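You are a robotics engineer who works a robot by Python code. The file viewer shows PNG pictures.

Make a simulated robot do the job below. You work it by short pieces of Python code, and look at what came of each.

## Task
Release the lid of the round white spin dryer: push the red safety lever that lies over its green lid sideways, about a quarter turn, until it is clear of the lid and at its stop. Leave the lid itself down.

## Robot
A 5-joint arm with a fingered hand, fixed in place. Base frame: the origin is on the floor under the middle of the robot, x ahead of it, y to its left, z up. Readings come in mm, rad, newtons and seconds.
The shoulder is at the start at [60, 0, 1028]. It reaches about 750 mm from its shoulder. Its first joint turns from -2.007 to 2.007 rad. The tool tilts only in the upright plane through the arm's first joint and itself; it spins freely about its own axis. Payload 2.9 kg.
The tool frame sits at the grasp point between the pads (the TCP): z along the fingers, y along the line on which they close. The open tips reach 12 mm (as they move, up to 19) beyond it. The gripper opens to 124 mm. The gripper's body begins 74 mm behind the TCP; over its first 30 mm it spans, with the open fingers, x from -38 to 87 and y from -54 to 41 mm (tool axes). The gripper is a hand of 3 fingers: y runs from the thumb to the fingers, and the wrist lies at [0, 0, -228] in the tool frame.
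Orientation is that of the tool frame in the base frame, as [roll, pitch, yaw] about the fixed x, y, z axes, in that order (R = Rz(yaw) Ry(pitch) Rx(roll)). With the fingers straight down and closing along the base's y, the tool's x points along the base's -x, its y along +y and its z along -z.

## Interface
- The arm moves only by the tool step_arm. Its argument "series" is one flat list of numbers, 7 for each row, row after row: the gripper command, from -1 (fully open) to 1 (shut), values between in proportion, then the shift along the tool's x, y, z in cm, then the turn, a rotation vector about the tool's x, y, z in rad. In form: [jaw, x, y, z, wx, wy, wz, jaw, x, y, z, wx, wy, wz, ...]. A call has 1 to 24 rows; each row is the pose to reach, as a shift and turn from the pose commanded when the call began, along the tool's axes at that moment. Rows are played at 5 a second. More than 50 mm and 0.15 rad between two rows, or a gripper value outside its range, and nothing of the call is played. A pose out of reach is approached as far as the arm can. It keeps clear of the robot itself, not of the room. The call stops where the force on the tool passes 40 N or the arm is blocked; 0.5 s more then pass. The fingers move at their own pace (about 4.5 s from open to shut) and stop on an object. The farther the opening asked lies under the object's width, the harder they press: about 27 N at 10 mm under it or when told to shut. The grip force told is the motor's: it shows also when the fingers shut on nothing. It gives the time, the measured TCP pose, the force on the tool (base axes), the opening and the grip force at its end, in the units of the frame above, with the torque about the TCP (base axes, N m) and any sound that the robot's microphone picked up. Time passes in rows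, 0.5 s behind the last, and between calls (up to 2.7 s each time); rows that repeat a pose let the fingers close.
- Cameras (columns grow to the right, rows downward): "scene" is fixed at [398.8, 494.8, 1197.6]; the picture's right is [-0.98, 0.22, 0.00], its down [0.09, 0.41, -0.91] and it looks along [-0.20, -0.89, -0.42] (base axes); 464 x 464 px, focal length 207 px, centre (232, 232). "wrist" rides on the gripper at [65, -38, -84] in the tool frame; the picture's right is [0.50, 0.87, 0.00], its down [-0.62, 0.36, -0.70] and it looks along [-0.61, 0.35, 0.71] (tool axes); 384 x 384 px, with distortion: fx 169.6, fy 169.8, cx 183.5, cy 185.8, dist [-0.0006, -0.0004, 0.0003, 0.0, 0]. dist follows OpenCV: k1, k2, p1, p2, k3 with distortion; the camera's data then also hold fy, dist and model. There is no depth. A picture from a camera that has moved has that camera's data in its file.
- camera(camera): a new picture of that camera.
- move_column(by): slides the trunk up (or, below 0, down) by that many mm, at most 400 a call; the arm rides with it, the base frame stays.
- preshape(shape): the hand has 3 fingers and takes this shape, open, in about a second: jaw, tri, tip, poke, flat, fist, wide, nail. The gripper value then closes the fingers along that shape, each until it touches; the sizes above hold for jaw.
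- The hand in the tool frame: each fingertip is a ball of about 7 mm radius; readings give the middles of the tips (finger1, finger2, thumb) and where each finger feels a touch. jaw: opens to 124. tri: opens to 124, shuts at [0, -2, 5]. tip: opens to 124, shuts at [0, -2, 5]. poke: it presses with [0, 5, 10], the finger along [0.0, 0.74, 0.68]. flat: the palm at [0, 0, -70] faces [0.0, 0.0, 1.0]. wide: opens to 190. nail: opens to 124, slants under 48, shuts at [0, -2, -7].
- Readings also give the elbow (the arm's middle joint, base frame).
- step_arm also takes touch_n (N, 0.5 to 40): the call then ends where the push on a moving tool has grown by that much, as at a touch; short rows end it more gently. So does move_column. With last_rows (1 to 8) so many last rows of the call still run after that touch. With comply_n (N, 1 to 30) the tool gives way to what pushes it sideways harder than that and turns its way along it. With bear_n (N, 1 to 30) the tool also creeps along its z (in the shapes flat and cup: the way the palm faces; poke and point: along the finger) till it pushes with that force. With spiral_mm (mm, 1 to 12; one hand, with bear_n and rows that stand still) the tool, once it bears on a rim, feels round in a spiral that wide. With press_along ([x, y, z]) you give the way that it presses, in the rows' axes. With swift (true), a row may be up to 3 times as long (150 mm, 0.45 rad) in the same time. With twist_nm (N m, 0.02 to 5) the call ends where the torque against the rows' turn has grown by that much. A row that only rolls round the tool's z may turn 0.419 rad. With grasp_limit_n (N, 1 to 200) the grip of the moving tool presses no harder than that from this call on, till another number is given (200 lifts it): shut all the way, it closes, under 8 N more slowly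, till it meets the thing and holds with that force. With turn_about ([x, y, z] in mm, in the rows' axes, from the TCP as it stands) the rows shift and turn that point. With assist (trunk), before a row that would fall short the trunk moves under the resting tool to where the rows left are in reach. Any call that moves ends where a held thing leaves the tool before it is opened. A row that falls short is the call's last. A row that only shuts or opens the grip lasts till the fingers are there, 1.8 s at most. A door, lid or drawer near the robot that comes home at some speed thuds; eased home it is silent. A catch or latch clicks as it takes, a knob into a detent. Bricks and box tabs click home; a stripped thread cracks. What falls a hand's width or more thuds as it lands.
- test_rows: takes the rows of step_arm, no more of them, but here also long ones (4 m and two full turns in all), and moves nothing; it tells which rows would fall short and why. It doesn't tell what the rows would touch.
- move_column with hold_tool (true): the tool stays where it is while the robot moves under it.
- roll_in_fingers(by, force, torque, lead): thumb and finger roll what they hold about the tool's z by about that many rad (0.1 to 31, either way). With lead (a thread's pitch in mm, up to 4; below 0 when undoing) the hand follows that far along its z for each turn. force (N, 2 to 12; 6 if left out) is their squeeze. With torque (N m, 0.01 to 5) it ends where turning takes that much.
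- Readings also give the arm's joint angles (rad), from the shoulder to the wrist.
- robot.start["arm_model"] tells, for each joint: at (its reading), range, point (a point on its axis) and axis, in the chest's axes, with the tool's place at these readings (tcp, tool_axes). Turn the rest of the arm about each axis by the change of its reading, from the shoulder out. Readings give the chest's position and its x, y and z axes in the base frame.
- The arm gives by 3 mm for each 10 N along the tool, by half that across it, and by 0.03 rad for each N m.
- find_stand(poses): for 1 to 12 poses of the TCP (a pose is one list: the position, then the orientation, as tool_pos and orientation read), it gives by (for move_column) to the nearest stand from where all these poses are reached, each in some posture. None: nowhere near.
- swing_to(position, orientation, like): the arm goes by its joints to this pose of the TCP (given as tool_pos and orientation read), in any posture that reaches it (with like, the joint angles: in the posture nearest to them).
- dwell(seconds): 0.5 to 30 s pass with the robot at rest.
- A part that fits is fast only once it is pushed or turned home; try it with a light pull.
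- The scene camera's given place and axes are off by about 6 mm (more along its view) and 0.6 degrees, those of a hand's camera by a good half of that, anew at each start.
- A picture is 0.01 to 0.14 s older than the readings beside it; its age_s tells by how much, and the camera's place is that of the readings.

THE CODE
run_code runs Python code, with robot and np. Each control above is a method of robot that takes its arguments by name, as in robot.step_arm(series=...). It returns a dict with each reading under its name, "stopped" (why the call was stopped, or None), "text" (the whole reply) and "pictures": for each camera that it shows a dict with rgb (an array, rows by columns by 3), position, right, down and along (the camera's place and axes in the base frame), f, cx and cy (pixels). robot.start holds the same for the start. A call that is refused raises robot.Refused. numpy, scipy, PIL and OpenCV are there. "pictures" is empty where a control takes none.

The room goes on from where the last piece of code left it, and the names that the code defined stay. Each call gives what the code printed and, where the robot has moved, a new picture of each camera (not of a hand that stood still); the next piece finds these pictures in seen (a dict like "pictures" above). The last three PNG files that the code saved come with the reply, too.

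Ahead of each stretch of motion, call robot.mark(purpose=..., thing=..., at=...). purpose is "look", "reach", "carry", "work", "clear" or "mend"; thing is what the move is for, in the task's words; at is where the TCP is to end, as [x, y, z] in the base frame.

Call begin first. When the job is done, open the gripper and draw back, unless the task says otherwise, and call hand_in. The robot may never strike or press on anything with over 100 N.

Request:
begin()

```text
The code runs in /workdir/runs/start0.
clock: 0.0
tool_pos: [307.4, -308.0, 878.7]
orientation: [-3.142, -0.003, 3.141]
wrist_force: [1.0, 0.5, -0.3]
wrist_torque: [0.0, -0.05, -0.01]
gripper_width: 123.8
grasp_force: 0.0
shape: jaw
fingertips: [[59.4, 34.7, 5.4], [-59.6, 34.5, 4.5], [-0.4, -69.7, 4.6]]
joint angles: [0.894, 0.665, 0.0, 1.665, 0.0, 0.812, -2.464]
elbow: [190.9, -161.5, 1238.4]
trunk travel left (down, up): [-569.0, 421.0]
chest position: [1.0, -1.2, 1027.3]
chest axes: [[1.0, -0.0004, -0.0002], [0.0004, 1.0, 0.0002], [0.0002, -0.0002, 1.0]]
at 0 s; pictures: scene, wrist
```

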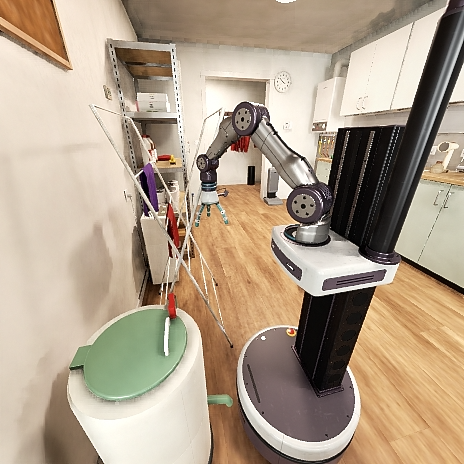

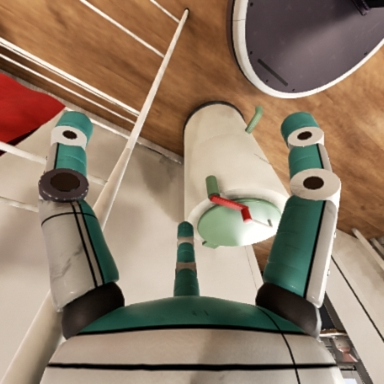

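```python
from PIL import Image
import json
s=robot.start
print({k:v for k,v in s.items() if k not in('pictures','text')})
for n,p in s['pictures'].items():
    print(n,{k:v for k,v in p.items() if k!='rgb'})
def crop(p,box,k,name):
    im=Image.fromarray(np.asarray(p['rgb']).astype(np.uint8)).crop(box)
    im=im.resize((im.width*k,im.height*k),Image.BICUBIC); im.save(name)
crop(s['pictures']['scene'],(60,270,240,450),6,'a.png')
crop(s['pictures']['wrist'],(180,160,290,270),9,'b.png')
```

```text
{'stopped': None, 'clock': 0.0, 'tool_pos': [307.4, -308.0, 878.7], 'orientation': [-3.142, -0.003, 3.141], 'wrist_force': [1.0, 0.5, -0.3], 'wrist_torque': [0.0, -0.05, -0.01], 'gripper_width': 123.8, 'grasp_force': 0.0, 'shape': 'jaw', 'fingertips': [[59.4, 34.7, 5.4], [-59.6, 34.5, 4.5], [-0.4, -69.7, 4.6]], 'joint angles': [0.894, 0.665, 0.0, 1.665, 0.0, 0.812, -2.464], 'elbow': [190.9, -161.5, 1238.4], 'trunk travel left (down, up)': [-569.0, 421.0], 'chest position': [1.0, -1.2, 1027.3], 'chest axes': [[1.0, -0.0004, -0.0002], [0.0004, 1.0, 0.0002], [0.0002, -0.0002, 1.0]], 'arm_model': {'at': [0.89413, 0.6648, 0.0, 1.6647, -0.00017, 0.81193, -2.46458], 'range': [[-1.95477, 1.95477], [-0.31416, 2.70526], [0.0, 0.0], [0.03491, 2.56563], [0.0, 0.0], [-2.00713, 2.00713], [-3.00197, 3.00197]], 'point': [[59.8, 0.2, -99.9], [59.8, 0.2, 0.1], [93.8, -42.2, 69.5], [189.5, -161.3, 211.1], [236.6, -219.9, 185.2], [306.5, -307.0, 79.4], [306.5, -307.0, 9.4]], 'axis': [[0.0002, -0.0002, -1.0], [0.7796, 0.6262, 0.0], [0.0, 0.0, 0.0], [0.7796, 0.6262, 0.0], [0.0, 0.0, 0.0], [0.7796, 0.6262, 0.0], [0.0002, -0.0003, -1.0]], 'slides': [False, False, False, False, False, False, False], 'tcp': [306.6, -307.0, -148.7], 'tool_axes': [[-1.0, 0.0004, -0.0002], [0.0004, 1.0, -0.0003], [0.0002,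 -0.0003, -1.0]]}}
scene {'position': array([ 398.8,  494.8, 1197.6]), 'right': array([-0.9752,  0.2212,  0.    ]), 'down': array([ 0.092 ,  0.4055, -0.9095]), 'along': array([-0.2011, -0.8869, -0.4158]), 'f': 207.0, 'cx': 232.0, 'cy': 232.0, 'age_s': 0.11}
wrist {'position': array([ 241.3, -343.2,  961.9]), 'right': array([-0.5003,  0.8658,  0.0011]), 'down': array([0.6179, 0.3562, 0.701 ]), 'along': array([ 0.6065,  0.3514, -0.7132]), 'f': 169.6, 'cx': 183.5, 'cy': 185.8, 'fy': 169.8, 'dist': array([-0.0006, -0.0004,  0.0003,  0.    ,  0.    ]), 'model': 'radial', 'age_s': 0.042}
at 0 s; pictures: a.png, b.png
```

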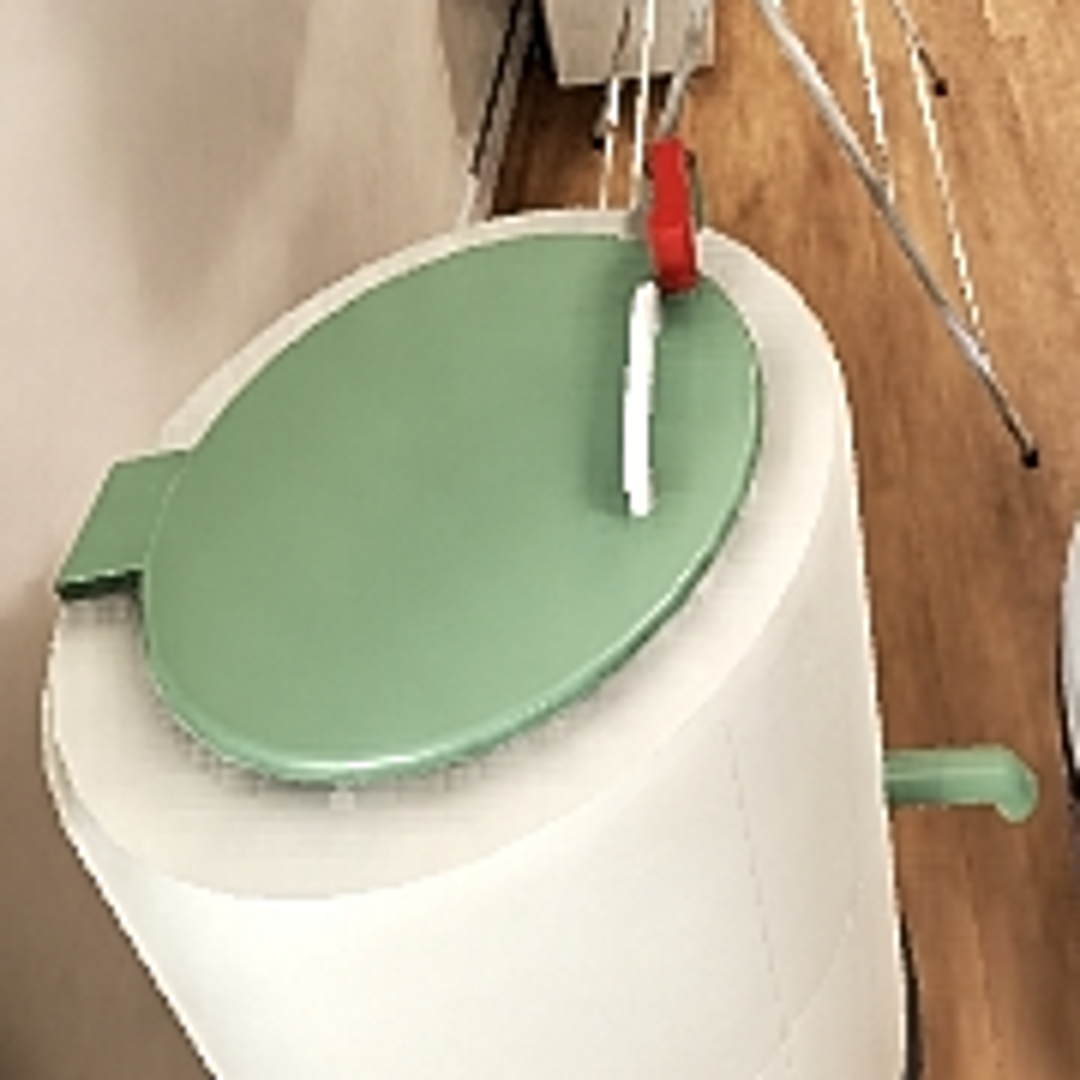

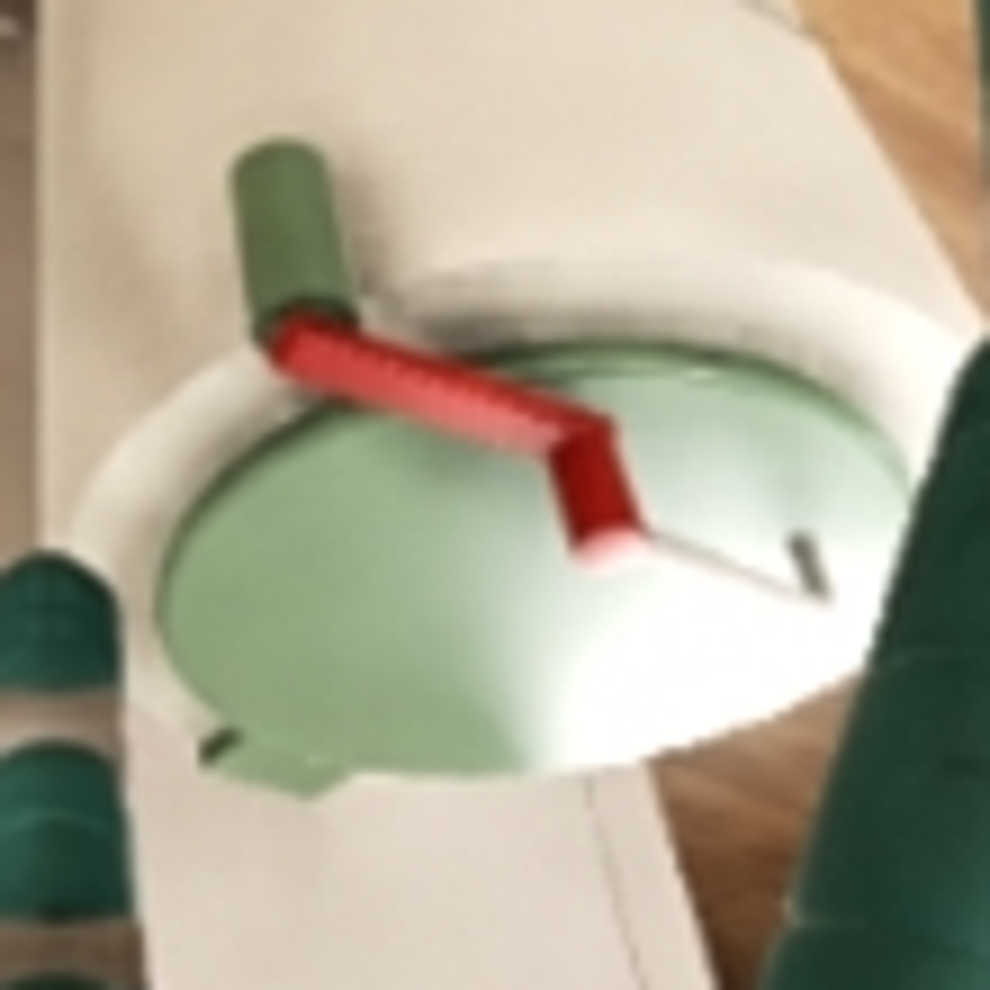

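```python
def ray(p,u,v):
    d=np.array(p['along'])+np.array(p['right'])*(u-p['cx'])/p['f']+np.array(p['down'])*(v-p['cy'])/p.get('fy',p['f'])
    return np.array(p['position'],float),d/np.linalg.norm(d)
def tri(obs):
    A=np.zeros((3,3));b=np.zeros(3);R=[]
    for p,u,v in obs:
        o,d=ray(p,u,v);M=np.eye(3)-np.outer(d,d);A+=M;b+=M@o;R.append((M,o))
    x=np.linalg.solve(A,b)
    return x.round(1),[round(float(np.linalg.norm(M@(x-o))),1) for M,o in R]
def atz(p,u,v,z):
    o,d=ray(p,u,v);return o+d*(z-o[2])/d[2]
def proj(p,X):
    d=np.array(X,float)-p['position'];z=d@p['along']
    return np.array([p['cx']+p['f']*(d@p['right'])/z,p['cy']+p.get('fy',p['f'])*(d@p['down'])/z])
S0=s['pictures']['scene'];W0=s['pictures']['wrist']
sc=lambda x,y:(S0,60+x/6-.5,270+y/6-.5)
wr=lambda x,y:(W0,180+x/9-.5,160+y/9-.5)
print('knob top',tri([sc(676,232),wr(610,545)]))
print('knob base',tri([sc(680,275),wr(580,440)]))
print('pivot',tri([sc(667,152),wr(300,350)]))
print('hinge corner',tri([sc(115,465),wr(205,765)]))
print('hinge corner2',tri([sc(58,585),wr(310,797)]))
print('handle end',tri([sc(638,505),wr(830,600)]))
crop(S0,(150,280,200,365),12,'a.png')
crop(S0,(0,0,464,464),2,'b.png')
crop(W0,(0,0,384,384),3,'c.png')
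```

```text
knob top (array([473.6, -20.9, 715.7]), [1.3, 1.3])
knob base (array([473.3, -23.3, 681.9]), [1.2, 1.2])
pivot (array([ 482.9, -120.3,  682.9]), [2.2, 2.2])
hinge corner (array([728.2,  18.5, 664.2]), [1.9, 1.9])
hinge corner2 (array([729. ,  74.2, 663.7]), [1.0, 1.0])
handle end (array([489.3, 105.9, 685. ]), [1.7, 1.7])
at 0 s; pictures: a.png, b.png, c.png
```

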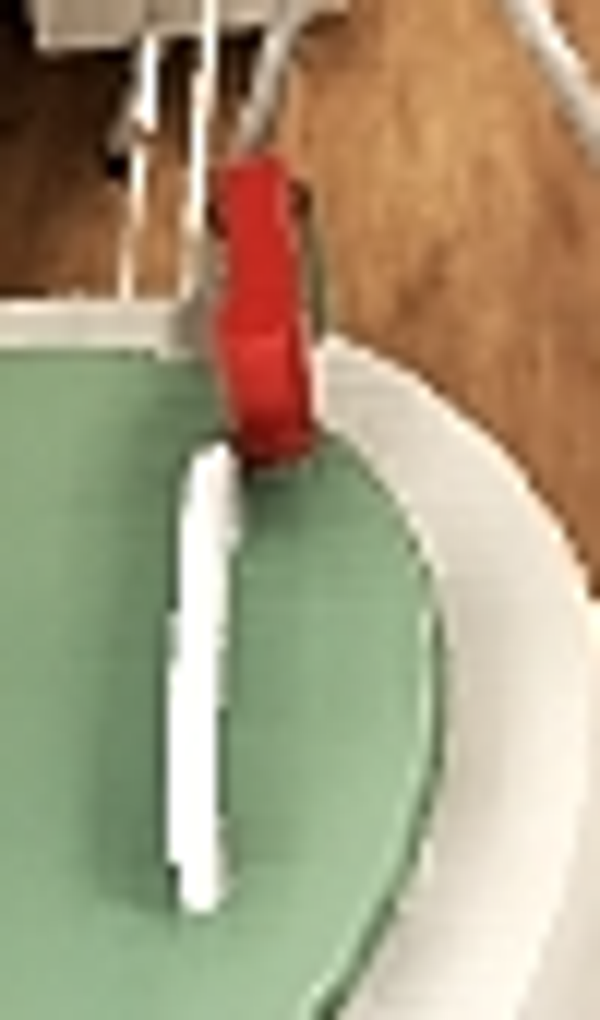

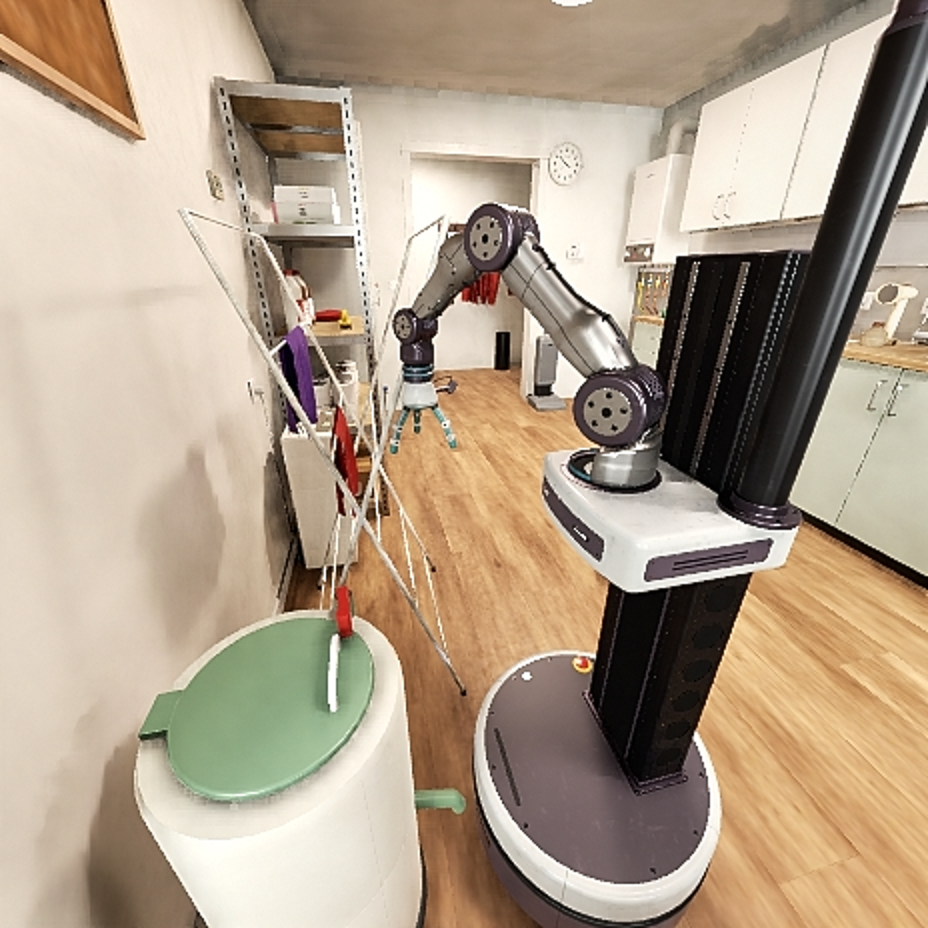

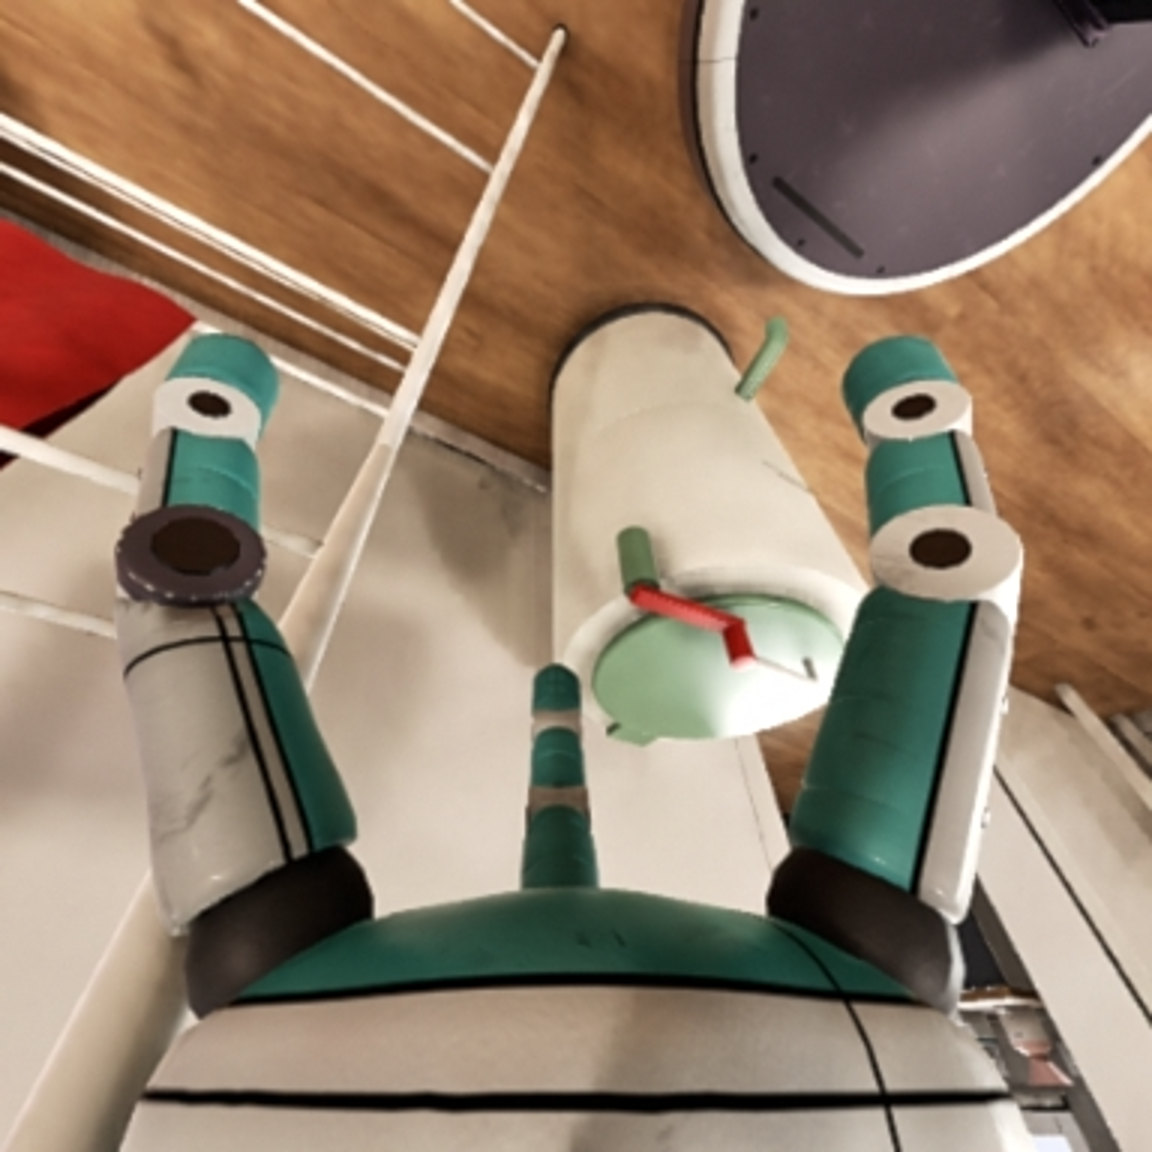

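```python
from scipy.optimize import least_squares
def fitc(P):
    P=np.array(P)[:,:2];A=np.c_[2*P,np.ones(len(P))];x=np.linalg.lstsq(A,(P**2).sum(1),rcond=None)[0]
    r=np.sqrt(x[2]+x[0]**2+x[1]**2);return x[:2].round(1),round(r,1),np.std(np.linalg.norm(P-x[:2],axis=1)).round(1)
L=[(560,235),(450,255),(330,320),(230,405),(165,500),(143,600),(170,700),(250,765),(340,778),(450,755),(560,700),(680,595),(745,480),(762,390),(735,305)]
Lw=[(160,610),(190,520),(270,445),(520,365),(620,360),(760,385),(870,450),(780,715),(650,760),(480,775),(200,700)]
for z in (655,660,665,670):
    print(z,fitc([atz(*sc(*q),z) for q in L]),fitc([atz(*wr(*q),z) for q in Lw]))
# rack
s2=lambda x,y:(S0,x/2-.5,y/2-.5); w3=lambda x,y:(W0,x/3-.5,y/3-.5)
print('foot',tri([s2(464,692),w3(560,35)]),atz(*s2(464,692),0),atz(*w3(560,35),0))
def aty(p,u,v,y):
    o,d=ray(p,u,v);return (o+d*(y-o[1])/d[1]).round()
for q in [(183,211),(410,240),(362,515),(445,216)]:
    print(q,[aty(*s2(*q),y) for y in (-400,-450,-500)])
print('post bottom',ray(*wr(280,160)))
```

```text
655 (array([570.3,  37.6]), np.float64(135.5), np.float64(1.3)) (array([578. ,  62.4]), np.float64(138.7), np.float64(4.6))
660 (array([568.8,  41.8]), np.float64(134.2), np.float64(1.3)) (array([572.5,  55.8]), np.float64(136.4), np.float64(4.5))
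665 (array([567.2,  46. ]), np.float64(133.0), np.float64(1.3)) (array([567. ,  49.2]), np.float64(134.2), np.float64(4.4))
670 (array([565.6,  50.2]), np.float64(131.7), np.float64(1.3)) (array([561.5,  42.6]), np.float64(131.9), np.float64(4.4))
foot (array([ 214.9, -343.5,   45.6]), [2.9, 2.9]) [ 204.58833648 -376.19927358    0.        ] [ 216.58086042 -344.08935472    0.        ]
(183, 211) [array([ 682., -400., 1297.]), array([ 698., -450., 1302.]), array([ 713., -500., 1308.])]
(410, 240) [array([ 303., -400., 1259.]), array([ 298., -450., 1263.]), array([ 292., -500., 1266.])]
(362, 515) [array([ 452., -400.,  671.]), array([ 454., -450.,  641.]), array([ 457., -500.,  612.])]
(445, 216) [array([ 235., -400., 1300.]), array([ 226., -450., 1306.]), array([ 216., -500., 1312.])]
post bottom (array([ 241.3, -343.2,  961.9]), array([ 0.48870433,  0.46543867, -0.7379261 ]))
at 0 s; pictures: none, as the robot has not moved
```

```python
def plane(a,b):
    o,d1=ray(*a);_,d2=ray(*b);n=np.cross(d1,d2);return o,n/np.linalg.norm(n)
o,n=plane(w3(560,35),w3(292,665))
for q in [(464,692),(362,515),(290,390),(183,211)]:
    oo,d=ray(*s2(*q));t=(o-oo)@n/(d@n);print(q,(oo+t*d).round())
crop(S0,(140,90,290,300),6,'a.png')
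from scipy.spatial.transform import Rotation as Rot
for yaw in (np.pi,np.pi/2,-np.pi/2,0):
    print(yaw,robot.find_stand(poses=[[500,-20,700,np.pi,0,yaw],[380,-110,700,np.pi,0,yaw],[480,-40,800,np.pi,0,yaw]])['text'])
```

```text
(464, 692) [ 212. -344.   44.]
(362, 515) [ 448. -347.  702.]
(290, 390) [ 554. -348.  997.]
(183, 211) [ 666. -350. 1291.]
3.141592653589793 by: 0.0
1.5707963267948966 by: 0.0
-1.5707963267948966 by: None
0 by: 0.0
at 3 s; pictures: scene, wrist, a.png
```

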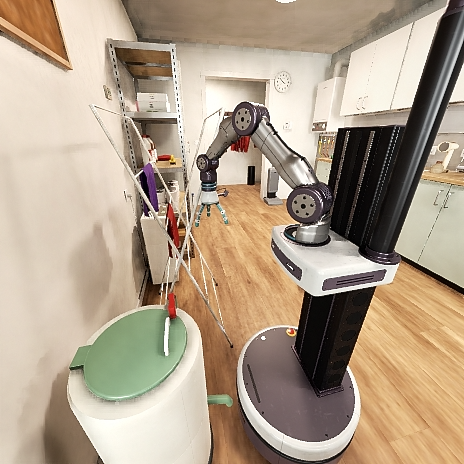

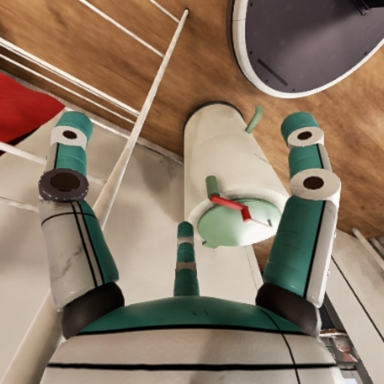

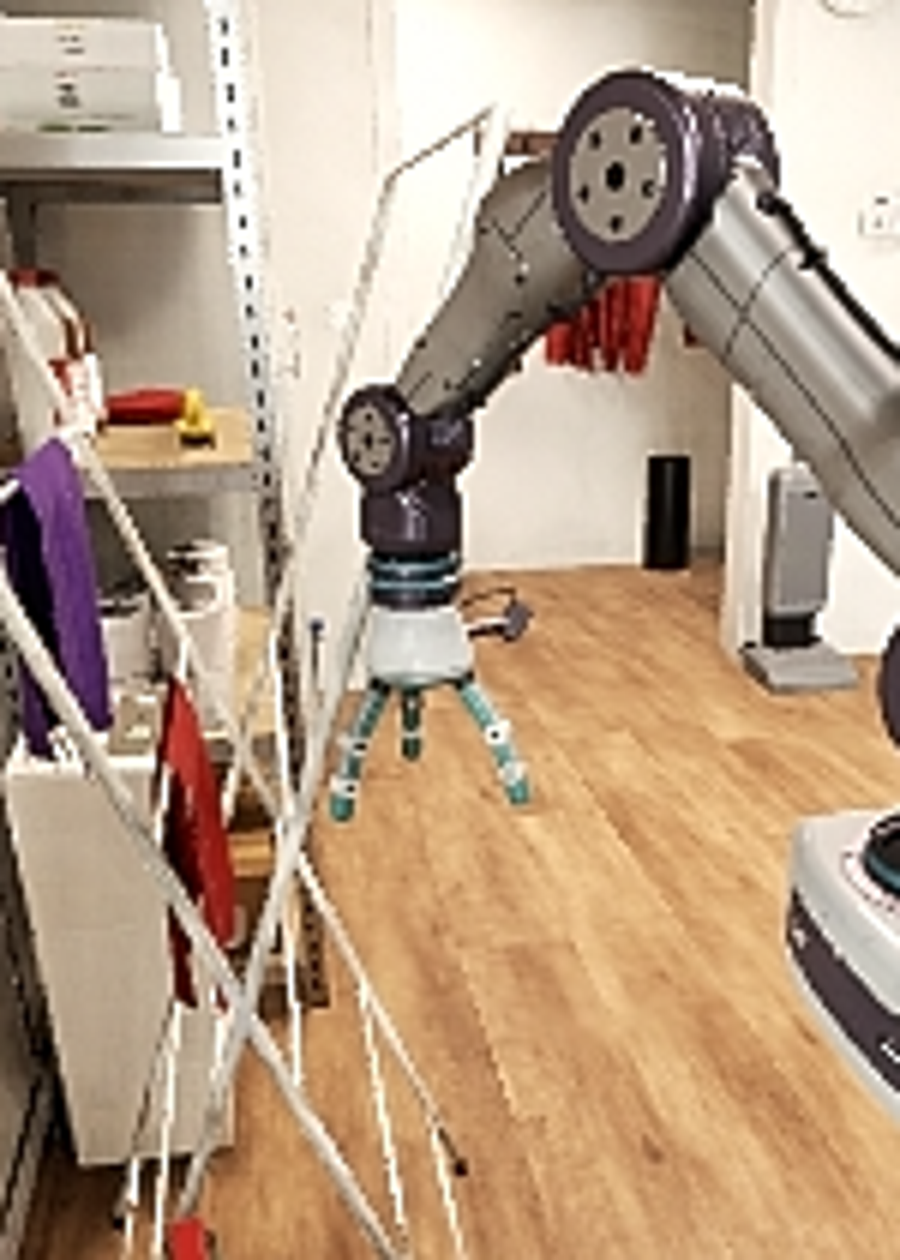

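```python
def Rof(o): return Rot.from_euler('xyz',o)
def mkrows(cur,poses,jaw):
    p0=np.array(cur['tool_pos']);R0=Rof(cur['orientation']);out=[]
    for i,(p,yaw) in enumerate(poses):
        j=jaw[i] if hasattr(jaw,'__len__') else jaw
        out+=[float(j)]+list(R0.inv().apply(np.array(p)-p0)/10)+list((R0.inv()*Rof([np.pi,0,yaw])).as_rotvec())
    return [float(x) for x in out]
def bez(P,t):
    P=[np.array(p,float) for p in P]
    while len(P)>1:P=[a*(1-t)+b*t for a,b in zip(P,P[1:])]
    return P[0]
ease=lambda t:t*t*(3-2*t)
N=18
ts=[ease((i+1)/N) for i in range(N)]
yaw0=np.radians(155)
poses=[(bez([s['tool_pos'],(315,-170,879),(485,-35,860),(503,-22,780)],t),np.pi+(yaw0-np.pi)*ease(t)) for t in ts]
rows=mkrows(s,poses,1)
t=robot.test_rows(series=rows);print(t['text'])
```

```text
every row is in reach
fingertips at the last pose, as now bent (base frame): [[463.0, 35.0, 776.0], [570.0, -15.0, 776.0], [473.0, -84.0, 776.0]]
at 5 s; pictures: scene, wrist
```

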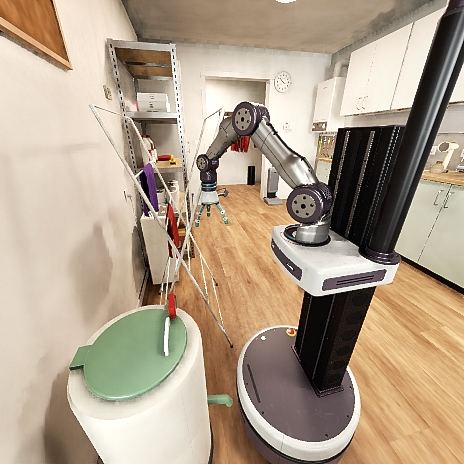

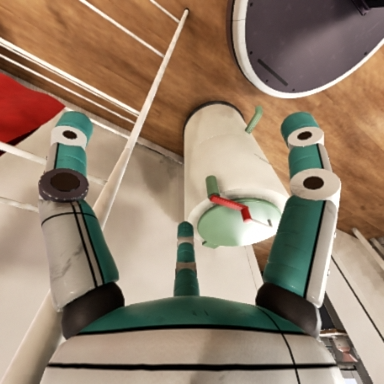

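```python
robot.mark(purpose="reach",thing="red safety lever",at=[503,-22,780])
r=robot.step_arm(series=rows);print(r['text'])
```

```text
clock: 10.6
tool_pos: [502.1, -20.9, 781.7]
orientation: [-3.14, -0.002, 2.704]
wrist_force: [-0.6, 1.2, 0.0]
wrist_torque: [-0.03, 0.02, 0.02]
gripper_width: 37.0
grasp_force: 0.1
shape: jaw
fingertips: [[4.9, 2.9, 6.0], [-5.2, 2.8, 5.8], [-0.6, -46.2, 5.2]]
joint angles: [0.049, 1.012, 0.0, 1.398, 0.0, 0.733, -1.182]
elbow: [325.1, -12.2, 1157.6]
joints allow a turn about the tool's z of: [4.189, -1.745]
trunk travel left (down, up): [-569.0, 421.0]
chest position: [0.1, 0.4, 1028.3]
chest axes: [[1.0, 0.0, -0.0011], [0.0, 1.0, -0.001], [0.0011, 0.001, 1.0]]
at 11 s; pictures: scene, wrist
```

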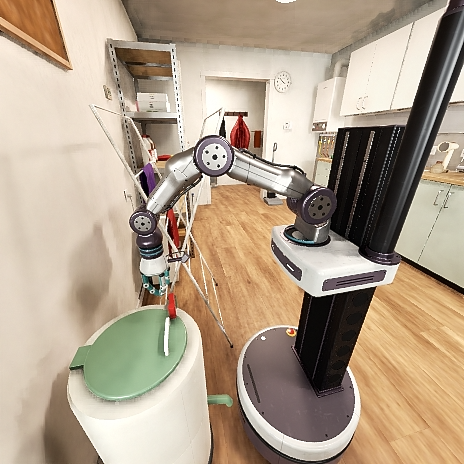

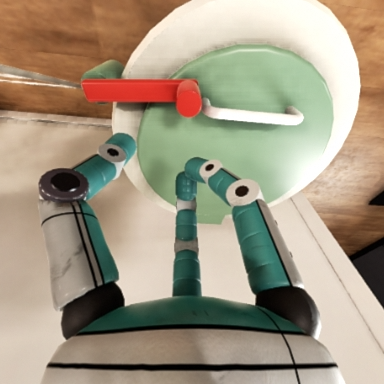

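```python
W1=seen['wrist'];S1=seen['scene']
print({k:v for k,v in W1.items() if k!='rgb'})
crop(W1,(70,40,230,140),7,'a.png')
crop(S1,(120,240,210,340),10,'b.png')
c=robot.camera(camera='wrist');print(c['text'])
crop(c['pictures']['wrist'],(0,0,384,384),3,'c.png')
```

```text
{'position': array([427.2, -27. , 865.5]), 'right': array([-8.450e-02,  9.964e-01, -6.000e-04]), 'down': array([0.7116, 0.0608, 0.7   ]), 'along': array([ 0.6976,  0.0587, -0.7141]), 'f': 169.6, 'cx': 183.5, 'cy': 185.8, 'fy': 169.8, 'dist': array([-0.0006, -0.0004,  0.0003,  0.    ,  0.    ]), 'model': 'radial', 'age_s': 0.042}
taken
at 13 s; pictures: a.png, b.png, c.png
```

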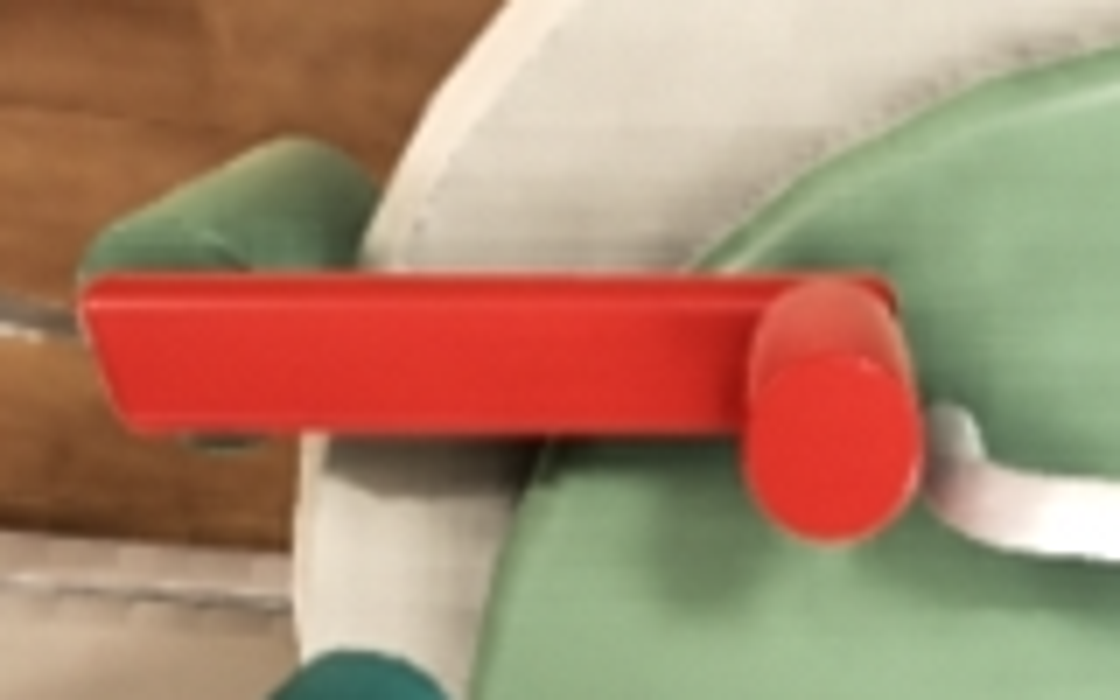

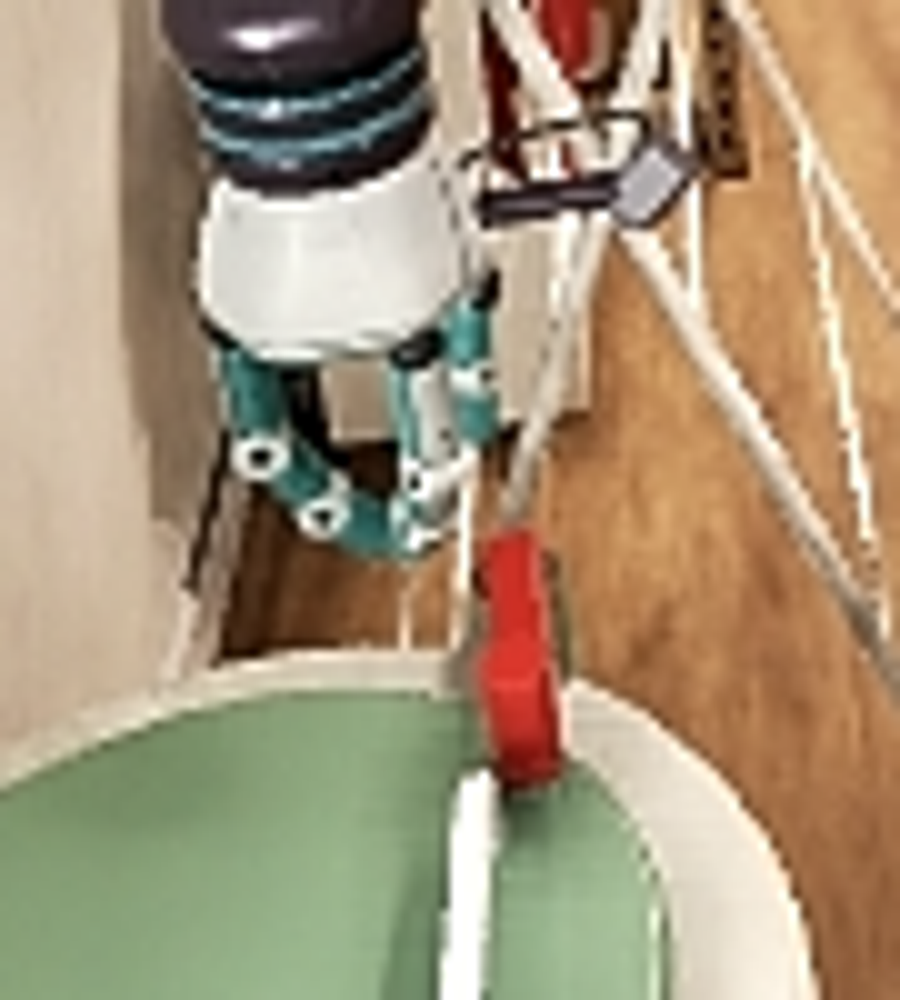

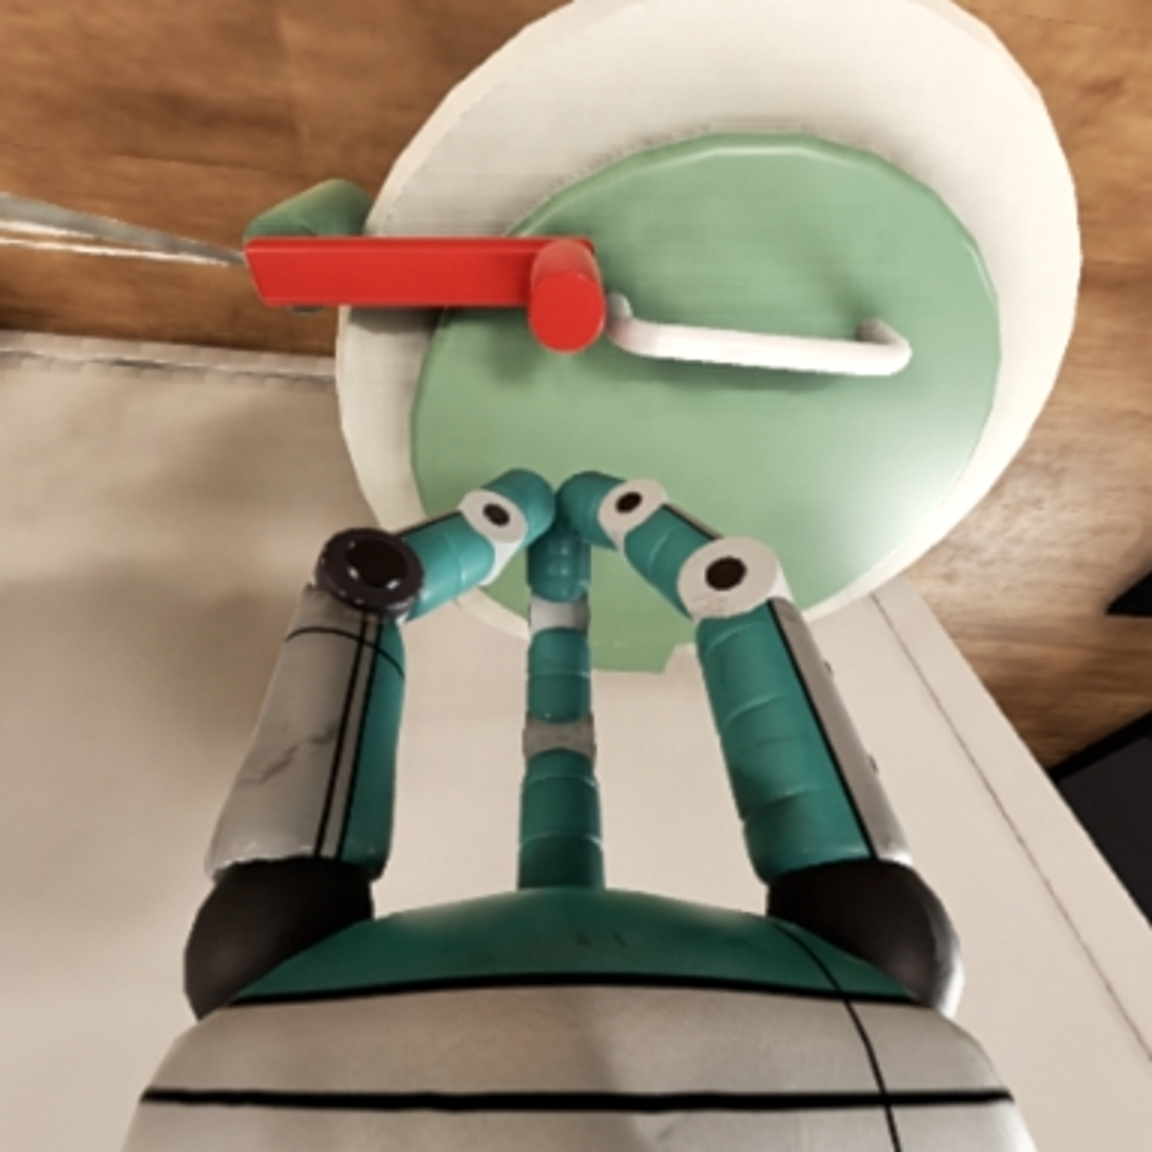

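```python
W2=c['pictures']['wrist'];print(W2['position'])
w1=lambda x,y:(W1,70+x/7-.5,40+y/7-.5); w2=lambda x,y:(W2,x/3-.5,y/3-.5)
print('knob top',tri([sc(676,232),wr(610,545),w1(832,450)]),tri([wr(610,545),w1(832,450)]))
for z in (712,716): print(z,[atz(*w1(*q),z).round(1) for q in [(832,450),(745,450),(921,450),(832,356),(830,546)]])
for z in (682,686): print(z,[atz(*w1(*q),z).round(1) for q in [(84,303),(128,430),(740,432),(897,303)]])
print('post top',fitc([atz(*w1(*q),672) for q in [(80,280),(100,245),(160,222),(215,236),(250,268),(225,449),(180,440),(275,440)]]))
print('handle end',tri([sc(638,505),wr(830,600),w2(900,358)]))
print('handle',[atz(*w2(*q),686).round(1) for q in [(612,330),(650,338),(650,322),(650,356),(900,358)]])
print('lid',fitc([atz(*w2(*q),665) for q in [(445,320),(415,420),(430,500),(580,190),(720,145),(820,150),(900,180),(970,240),(997,330),(985,420),(920,530),(830,600)]]))
```

```text
[427.2 -27.  865.5]
knob top (array([474.9, -19.7, 716.1]), [2.5, 1.0, 2.3]) (array([477.3, -18.5, 714.1]), [0.5, 0.5])
712 [array([478.5, -18.6, 712. ]), array([479.4, -29.2, 712. ]), array([477.5,  -7.7, 712. ]), array([468.1, -19.6, 712. ]), array([490.3, -17.6, 712. ])]
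716 [array([477.1, -18.8, 716. ]), array([478. , -29.2, 716. ]), array([476.2,  -8.2, 716. ]), array([467. , -19.8, 716. ]), array([488.6, -17.8, 716. ])]
682 [array([ 478.2, -120.1,  682. ]), array([ 494.4, -119.1,  682. ]), array([487.2, -30.5, 682. ]), array([468.9, -10.1, 682. ])]
686 [array([ 477.1, -118. ,  686. ]), array([ 492.9, -117.1,  686. ]), array([485.8, -30.4, 686. ]), array([468. , -10.5, 686. ])]
post top (array([ 485., -111.]), np.float64(15.1), np.float64(0.3))
handle end (array([490.5, 105. , 684.5]), [2.9, 1.2, 2.6])
handle [array([491.4,  -1. , 686. ]), array([492.9,  12.5, 686. ]), array([487.7,  11.4, 686. ]), array([499.1,  13.9, 686. ]), array([492.3, 102.8, 686. ])]
lid (array([568.9,  50.5]), np.float64(129.3), np.float64(1.3))
at 13 s; pictures: none, as the robot has not moved
```

```python
PV=np.array([484.5,-110.]);RK=91.3;A0=np.radians(94.7);Z=706.5
def tcp_at(a,trail):
    u=np.array([np.cos(a),np.sin(a)]);tg=np.array([-u[1],u[0]])
    return np.r_[PV+RK*u-trail*tg,Z]
goal=tcp_at(A0,28);print(goal)
p0=np.array(r['tool_pos'])
poses=[(bez([p0,np.r_[goal[:2],750],goal],ease((i+1)/8)),yaw0) for i in range(8)]
robot.mark(purpose="reach",thing="red safety lever",at=[float(x) for x in goal])
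r=robot.step_arm(series=mkrows(r,poses,1));print(r['text'])
crop(r['pictures']['wrist'],(60,60,300,260),4,'a.png')
crop(r['pictures']['scene'],(120,260,210,360),10,'b.png')
```

```text
[504.92486099 -16.71272834 706.5       ]
clock: 15.1
tool_pos: [505.1, -16.6, 706.0]
orientation: [3.14, 0.006, 2.704]
wrist_force: [-0.4, 0.1, 0.5]
wrist_torque: [-0.02, -0.03, -0.02]
gripper_width: 0.1
grasp_force: 2.6
shape: jaw
fingertips: [[5.0, 3.1, 5.3], [-5.0, 3.1, 4.7], [0.7, -5.8, 5.7]]
joint angles: [0.04, 1.21, 0.0, 1.318, 0.0, 0.607, -1.173]
elbow: [344.8, -9.7, 1099.7]
joints allow a turn about the tool's z of: [4.189, -1.745]
trunk travel left (down, up): [-569.0, 421.0]
chest position: [0.3, 0.4, 1028.3]
chest axes: [[1.0, 0.0, -0.0012], [0.0, 1.0, -0.001], [0.0012, 0.001, 1.0]]
Traceback (most recent call last):
  File "code9", line 11, in <module>
    crop(r['pictures']['wrist'],(60,60,300,260),4,'a.png')
         ~~~~~~~~~~~~~^^^^^^^^^
KeyError: 'wrist'
at 15 s; pictures: scene, wrist
```

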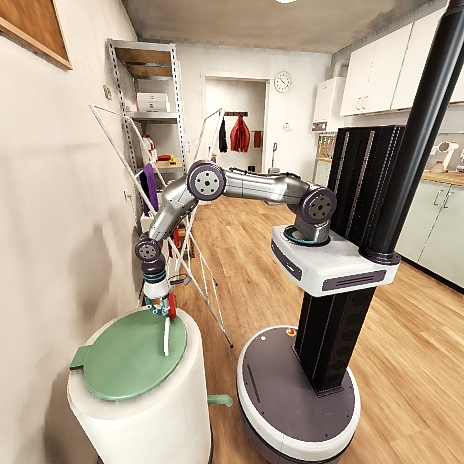

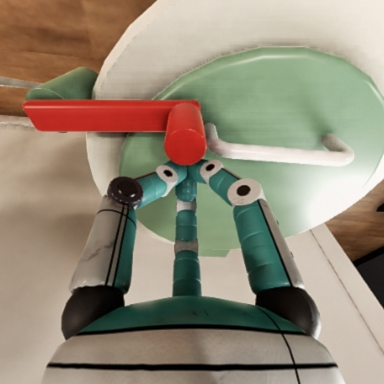

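```python
W3=seen['wrist']
crop(W3,(10,50,250,200),5,'a.png')
print(proj(W3,[477.5,-18.7,714.5]),tri([w1(832,450),(W3,185.2,146.5)]))
print(tri([w1(128,430),(W3,37,129.5)]),tri([w1(84,303),(W3,22.5,105)]))
def arc(degs):
    return [(tcp_at(A0+np.radians(d),20),yaw0+0.8*np.radians(max(d,0))) for d in degs]
degs=np.linspace(-1.5,99,24)
rows=mkrows(r,arc(degs),1)
print(robot.test_rows(series=rows)['text'])
```

```text
[182.74501799 150.18434954] (array([480.5, -17.7, 705.9]), [0.6, 0.6])
(array([ 496.9, -124. ,  673.1]), [0.9, 0.9]) (array([ 480. , -125.2,  672.5]), [0.9, 0.9])
every row is in reach
fingertips at the last pose, as now bent (base frame): [[387.0, -115.0, 701.0], [392.0, -107.0, 701.0], [397.0, -116.0, 701.0]]
at 18 s; pictures: scene, wrist, a.png
```

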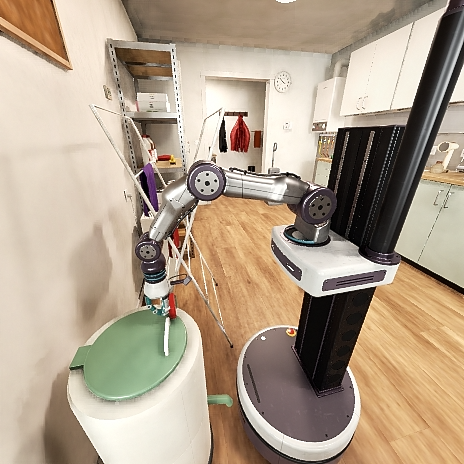

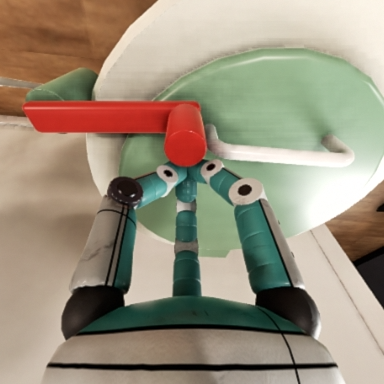

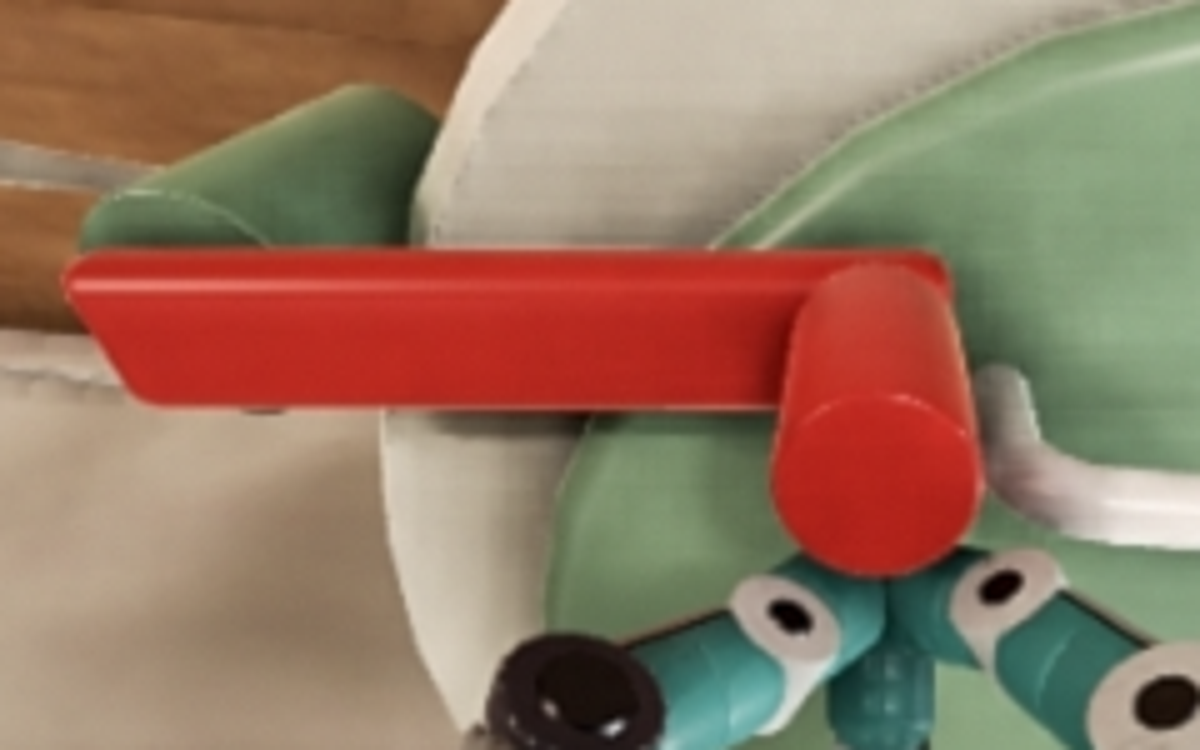

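```python
PV=np.array([485.5,-111.5]);RK=93.2;Z=703.0
rows=mkrows(r,arc(degs),1)
robot.mark(purpose="work",thing="red safety lever",at=[float(x) for x in tcp_at(A0+np.pi/2,20)])
r=robot.step_arm(series=rows,touch_n=12);print(r['text'],r['stopped'])
```

```text
clock: 25.1
tool_pos: [392.9, -98.1, 702.8]
orientation: [3.138, -0.004, -2.305]
wrist_force: [5.2, 8.2, -0.1]
wrist_torque: [-0.06, 0.04, 0.04]
gripper_width: 0.1
grasp_force: 27.4
shape: jaw
fingertips: [[3.5, 1.6, 4.3], [-4.5, 1.5, 3.9], [0.6, -4.0, 4.7]]
touch: [-, -, [4.8, -12.5, -11.5]]
joint angles: [0.288, 1.044, 0.0, 1.902, 0.0, 0.199, -2.697]
elbow: [317.3, -75.4, 1146.9]
joints allow a turn about the tool's z of: [5.585, -0.175]
trunk travel left (down, up): [-569.0, 421.0]
chest position: [1.1, 2.5, 1027.8]
chest axes: [[1.0, -0.0001, -0.0018], [0.0001, 1.0, -0.0021], [0.0018, 0.0021, 1.0]]
stopped in row 23: the force on the tool changed by as much as was asked; the commanded pose now lies on the row's line, as far along as the tool got stopped in row 23: the force on the tool changed by as much as was asked; the commanded pose now lies on the row's line, as far along as the tool got
at 25 s; pictures: scene, wrist
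```

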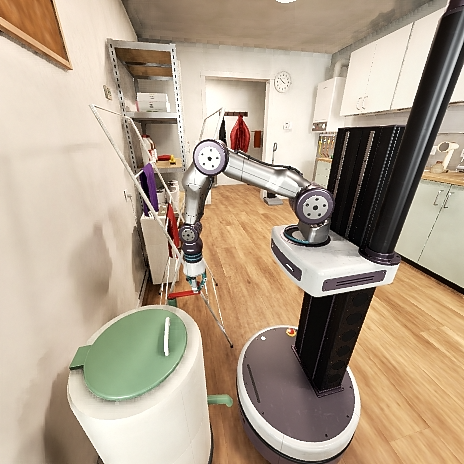

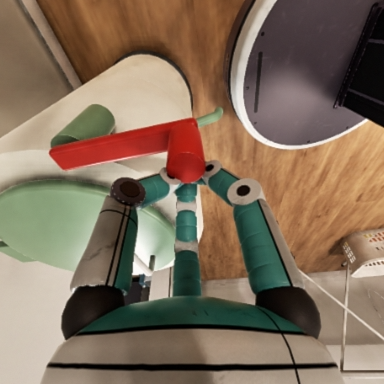

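```python
W4=seen['wrist'];S4=seen['scene']
crop(W4,(30,80,230,210),6,'a.png')
crop(S4,(130,260,230,350),10,'b.png')
def redmask(p):
    a=np.asarray(p['rgb']).astype(float);return (a[...,0]>2.2*a[...,1])&(a[...,0]>80)
def ang(p,u0,u1,v0,v1):
    m=redmask(p);P=[]
    for u in range(u0,u1):
        vs=np.nonzero(m[v0:v1,u])[0]
        if len(vs):P.append(atz(p,u,v0+vs.max()+.5,682)[:2])
    P=np.array(P);d=np.linalg.svd(P-P.mean(0))[2][0];d*=np.sign(d@(P[-1]-P[0]))
    return np.degrees(np.arctan2(d[1],d[0]))%360,P[0].round(),P[-1].round()
print(ang(W3,45,160,100,140),ang(W4,72,162,125,175))
```

```text
(np.float64(94.90286833092432), array([ 491., -112.]), array([484., -34.])) (np.float64(179.84485687254104), array([ 479., -108.]), array([ 406., -108.]))
at 25 s; pictures: a.png, b.png
```

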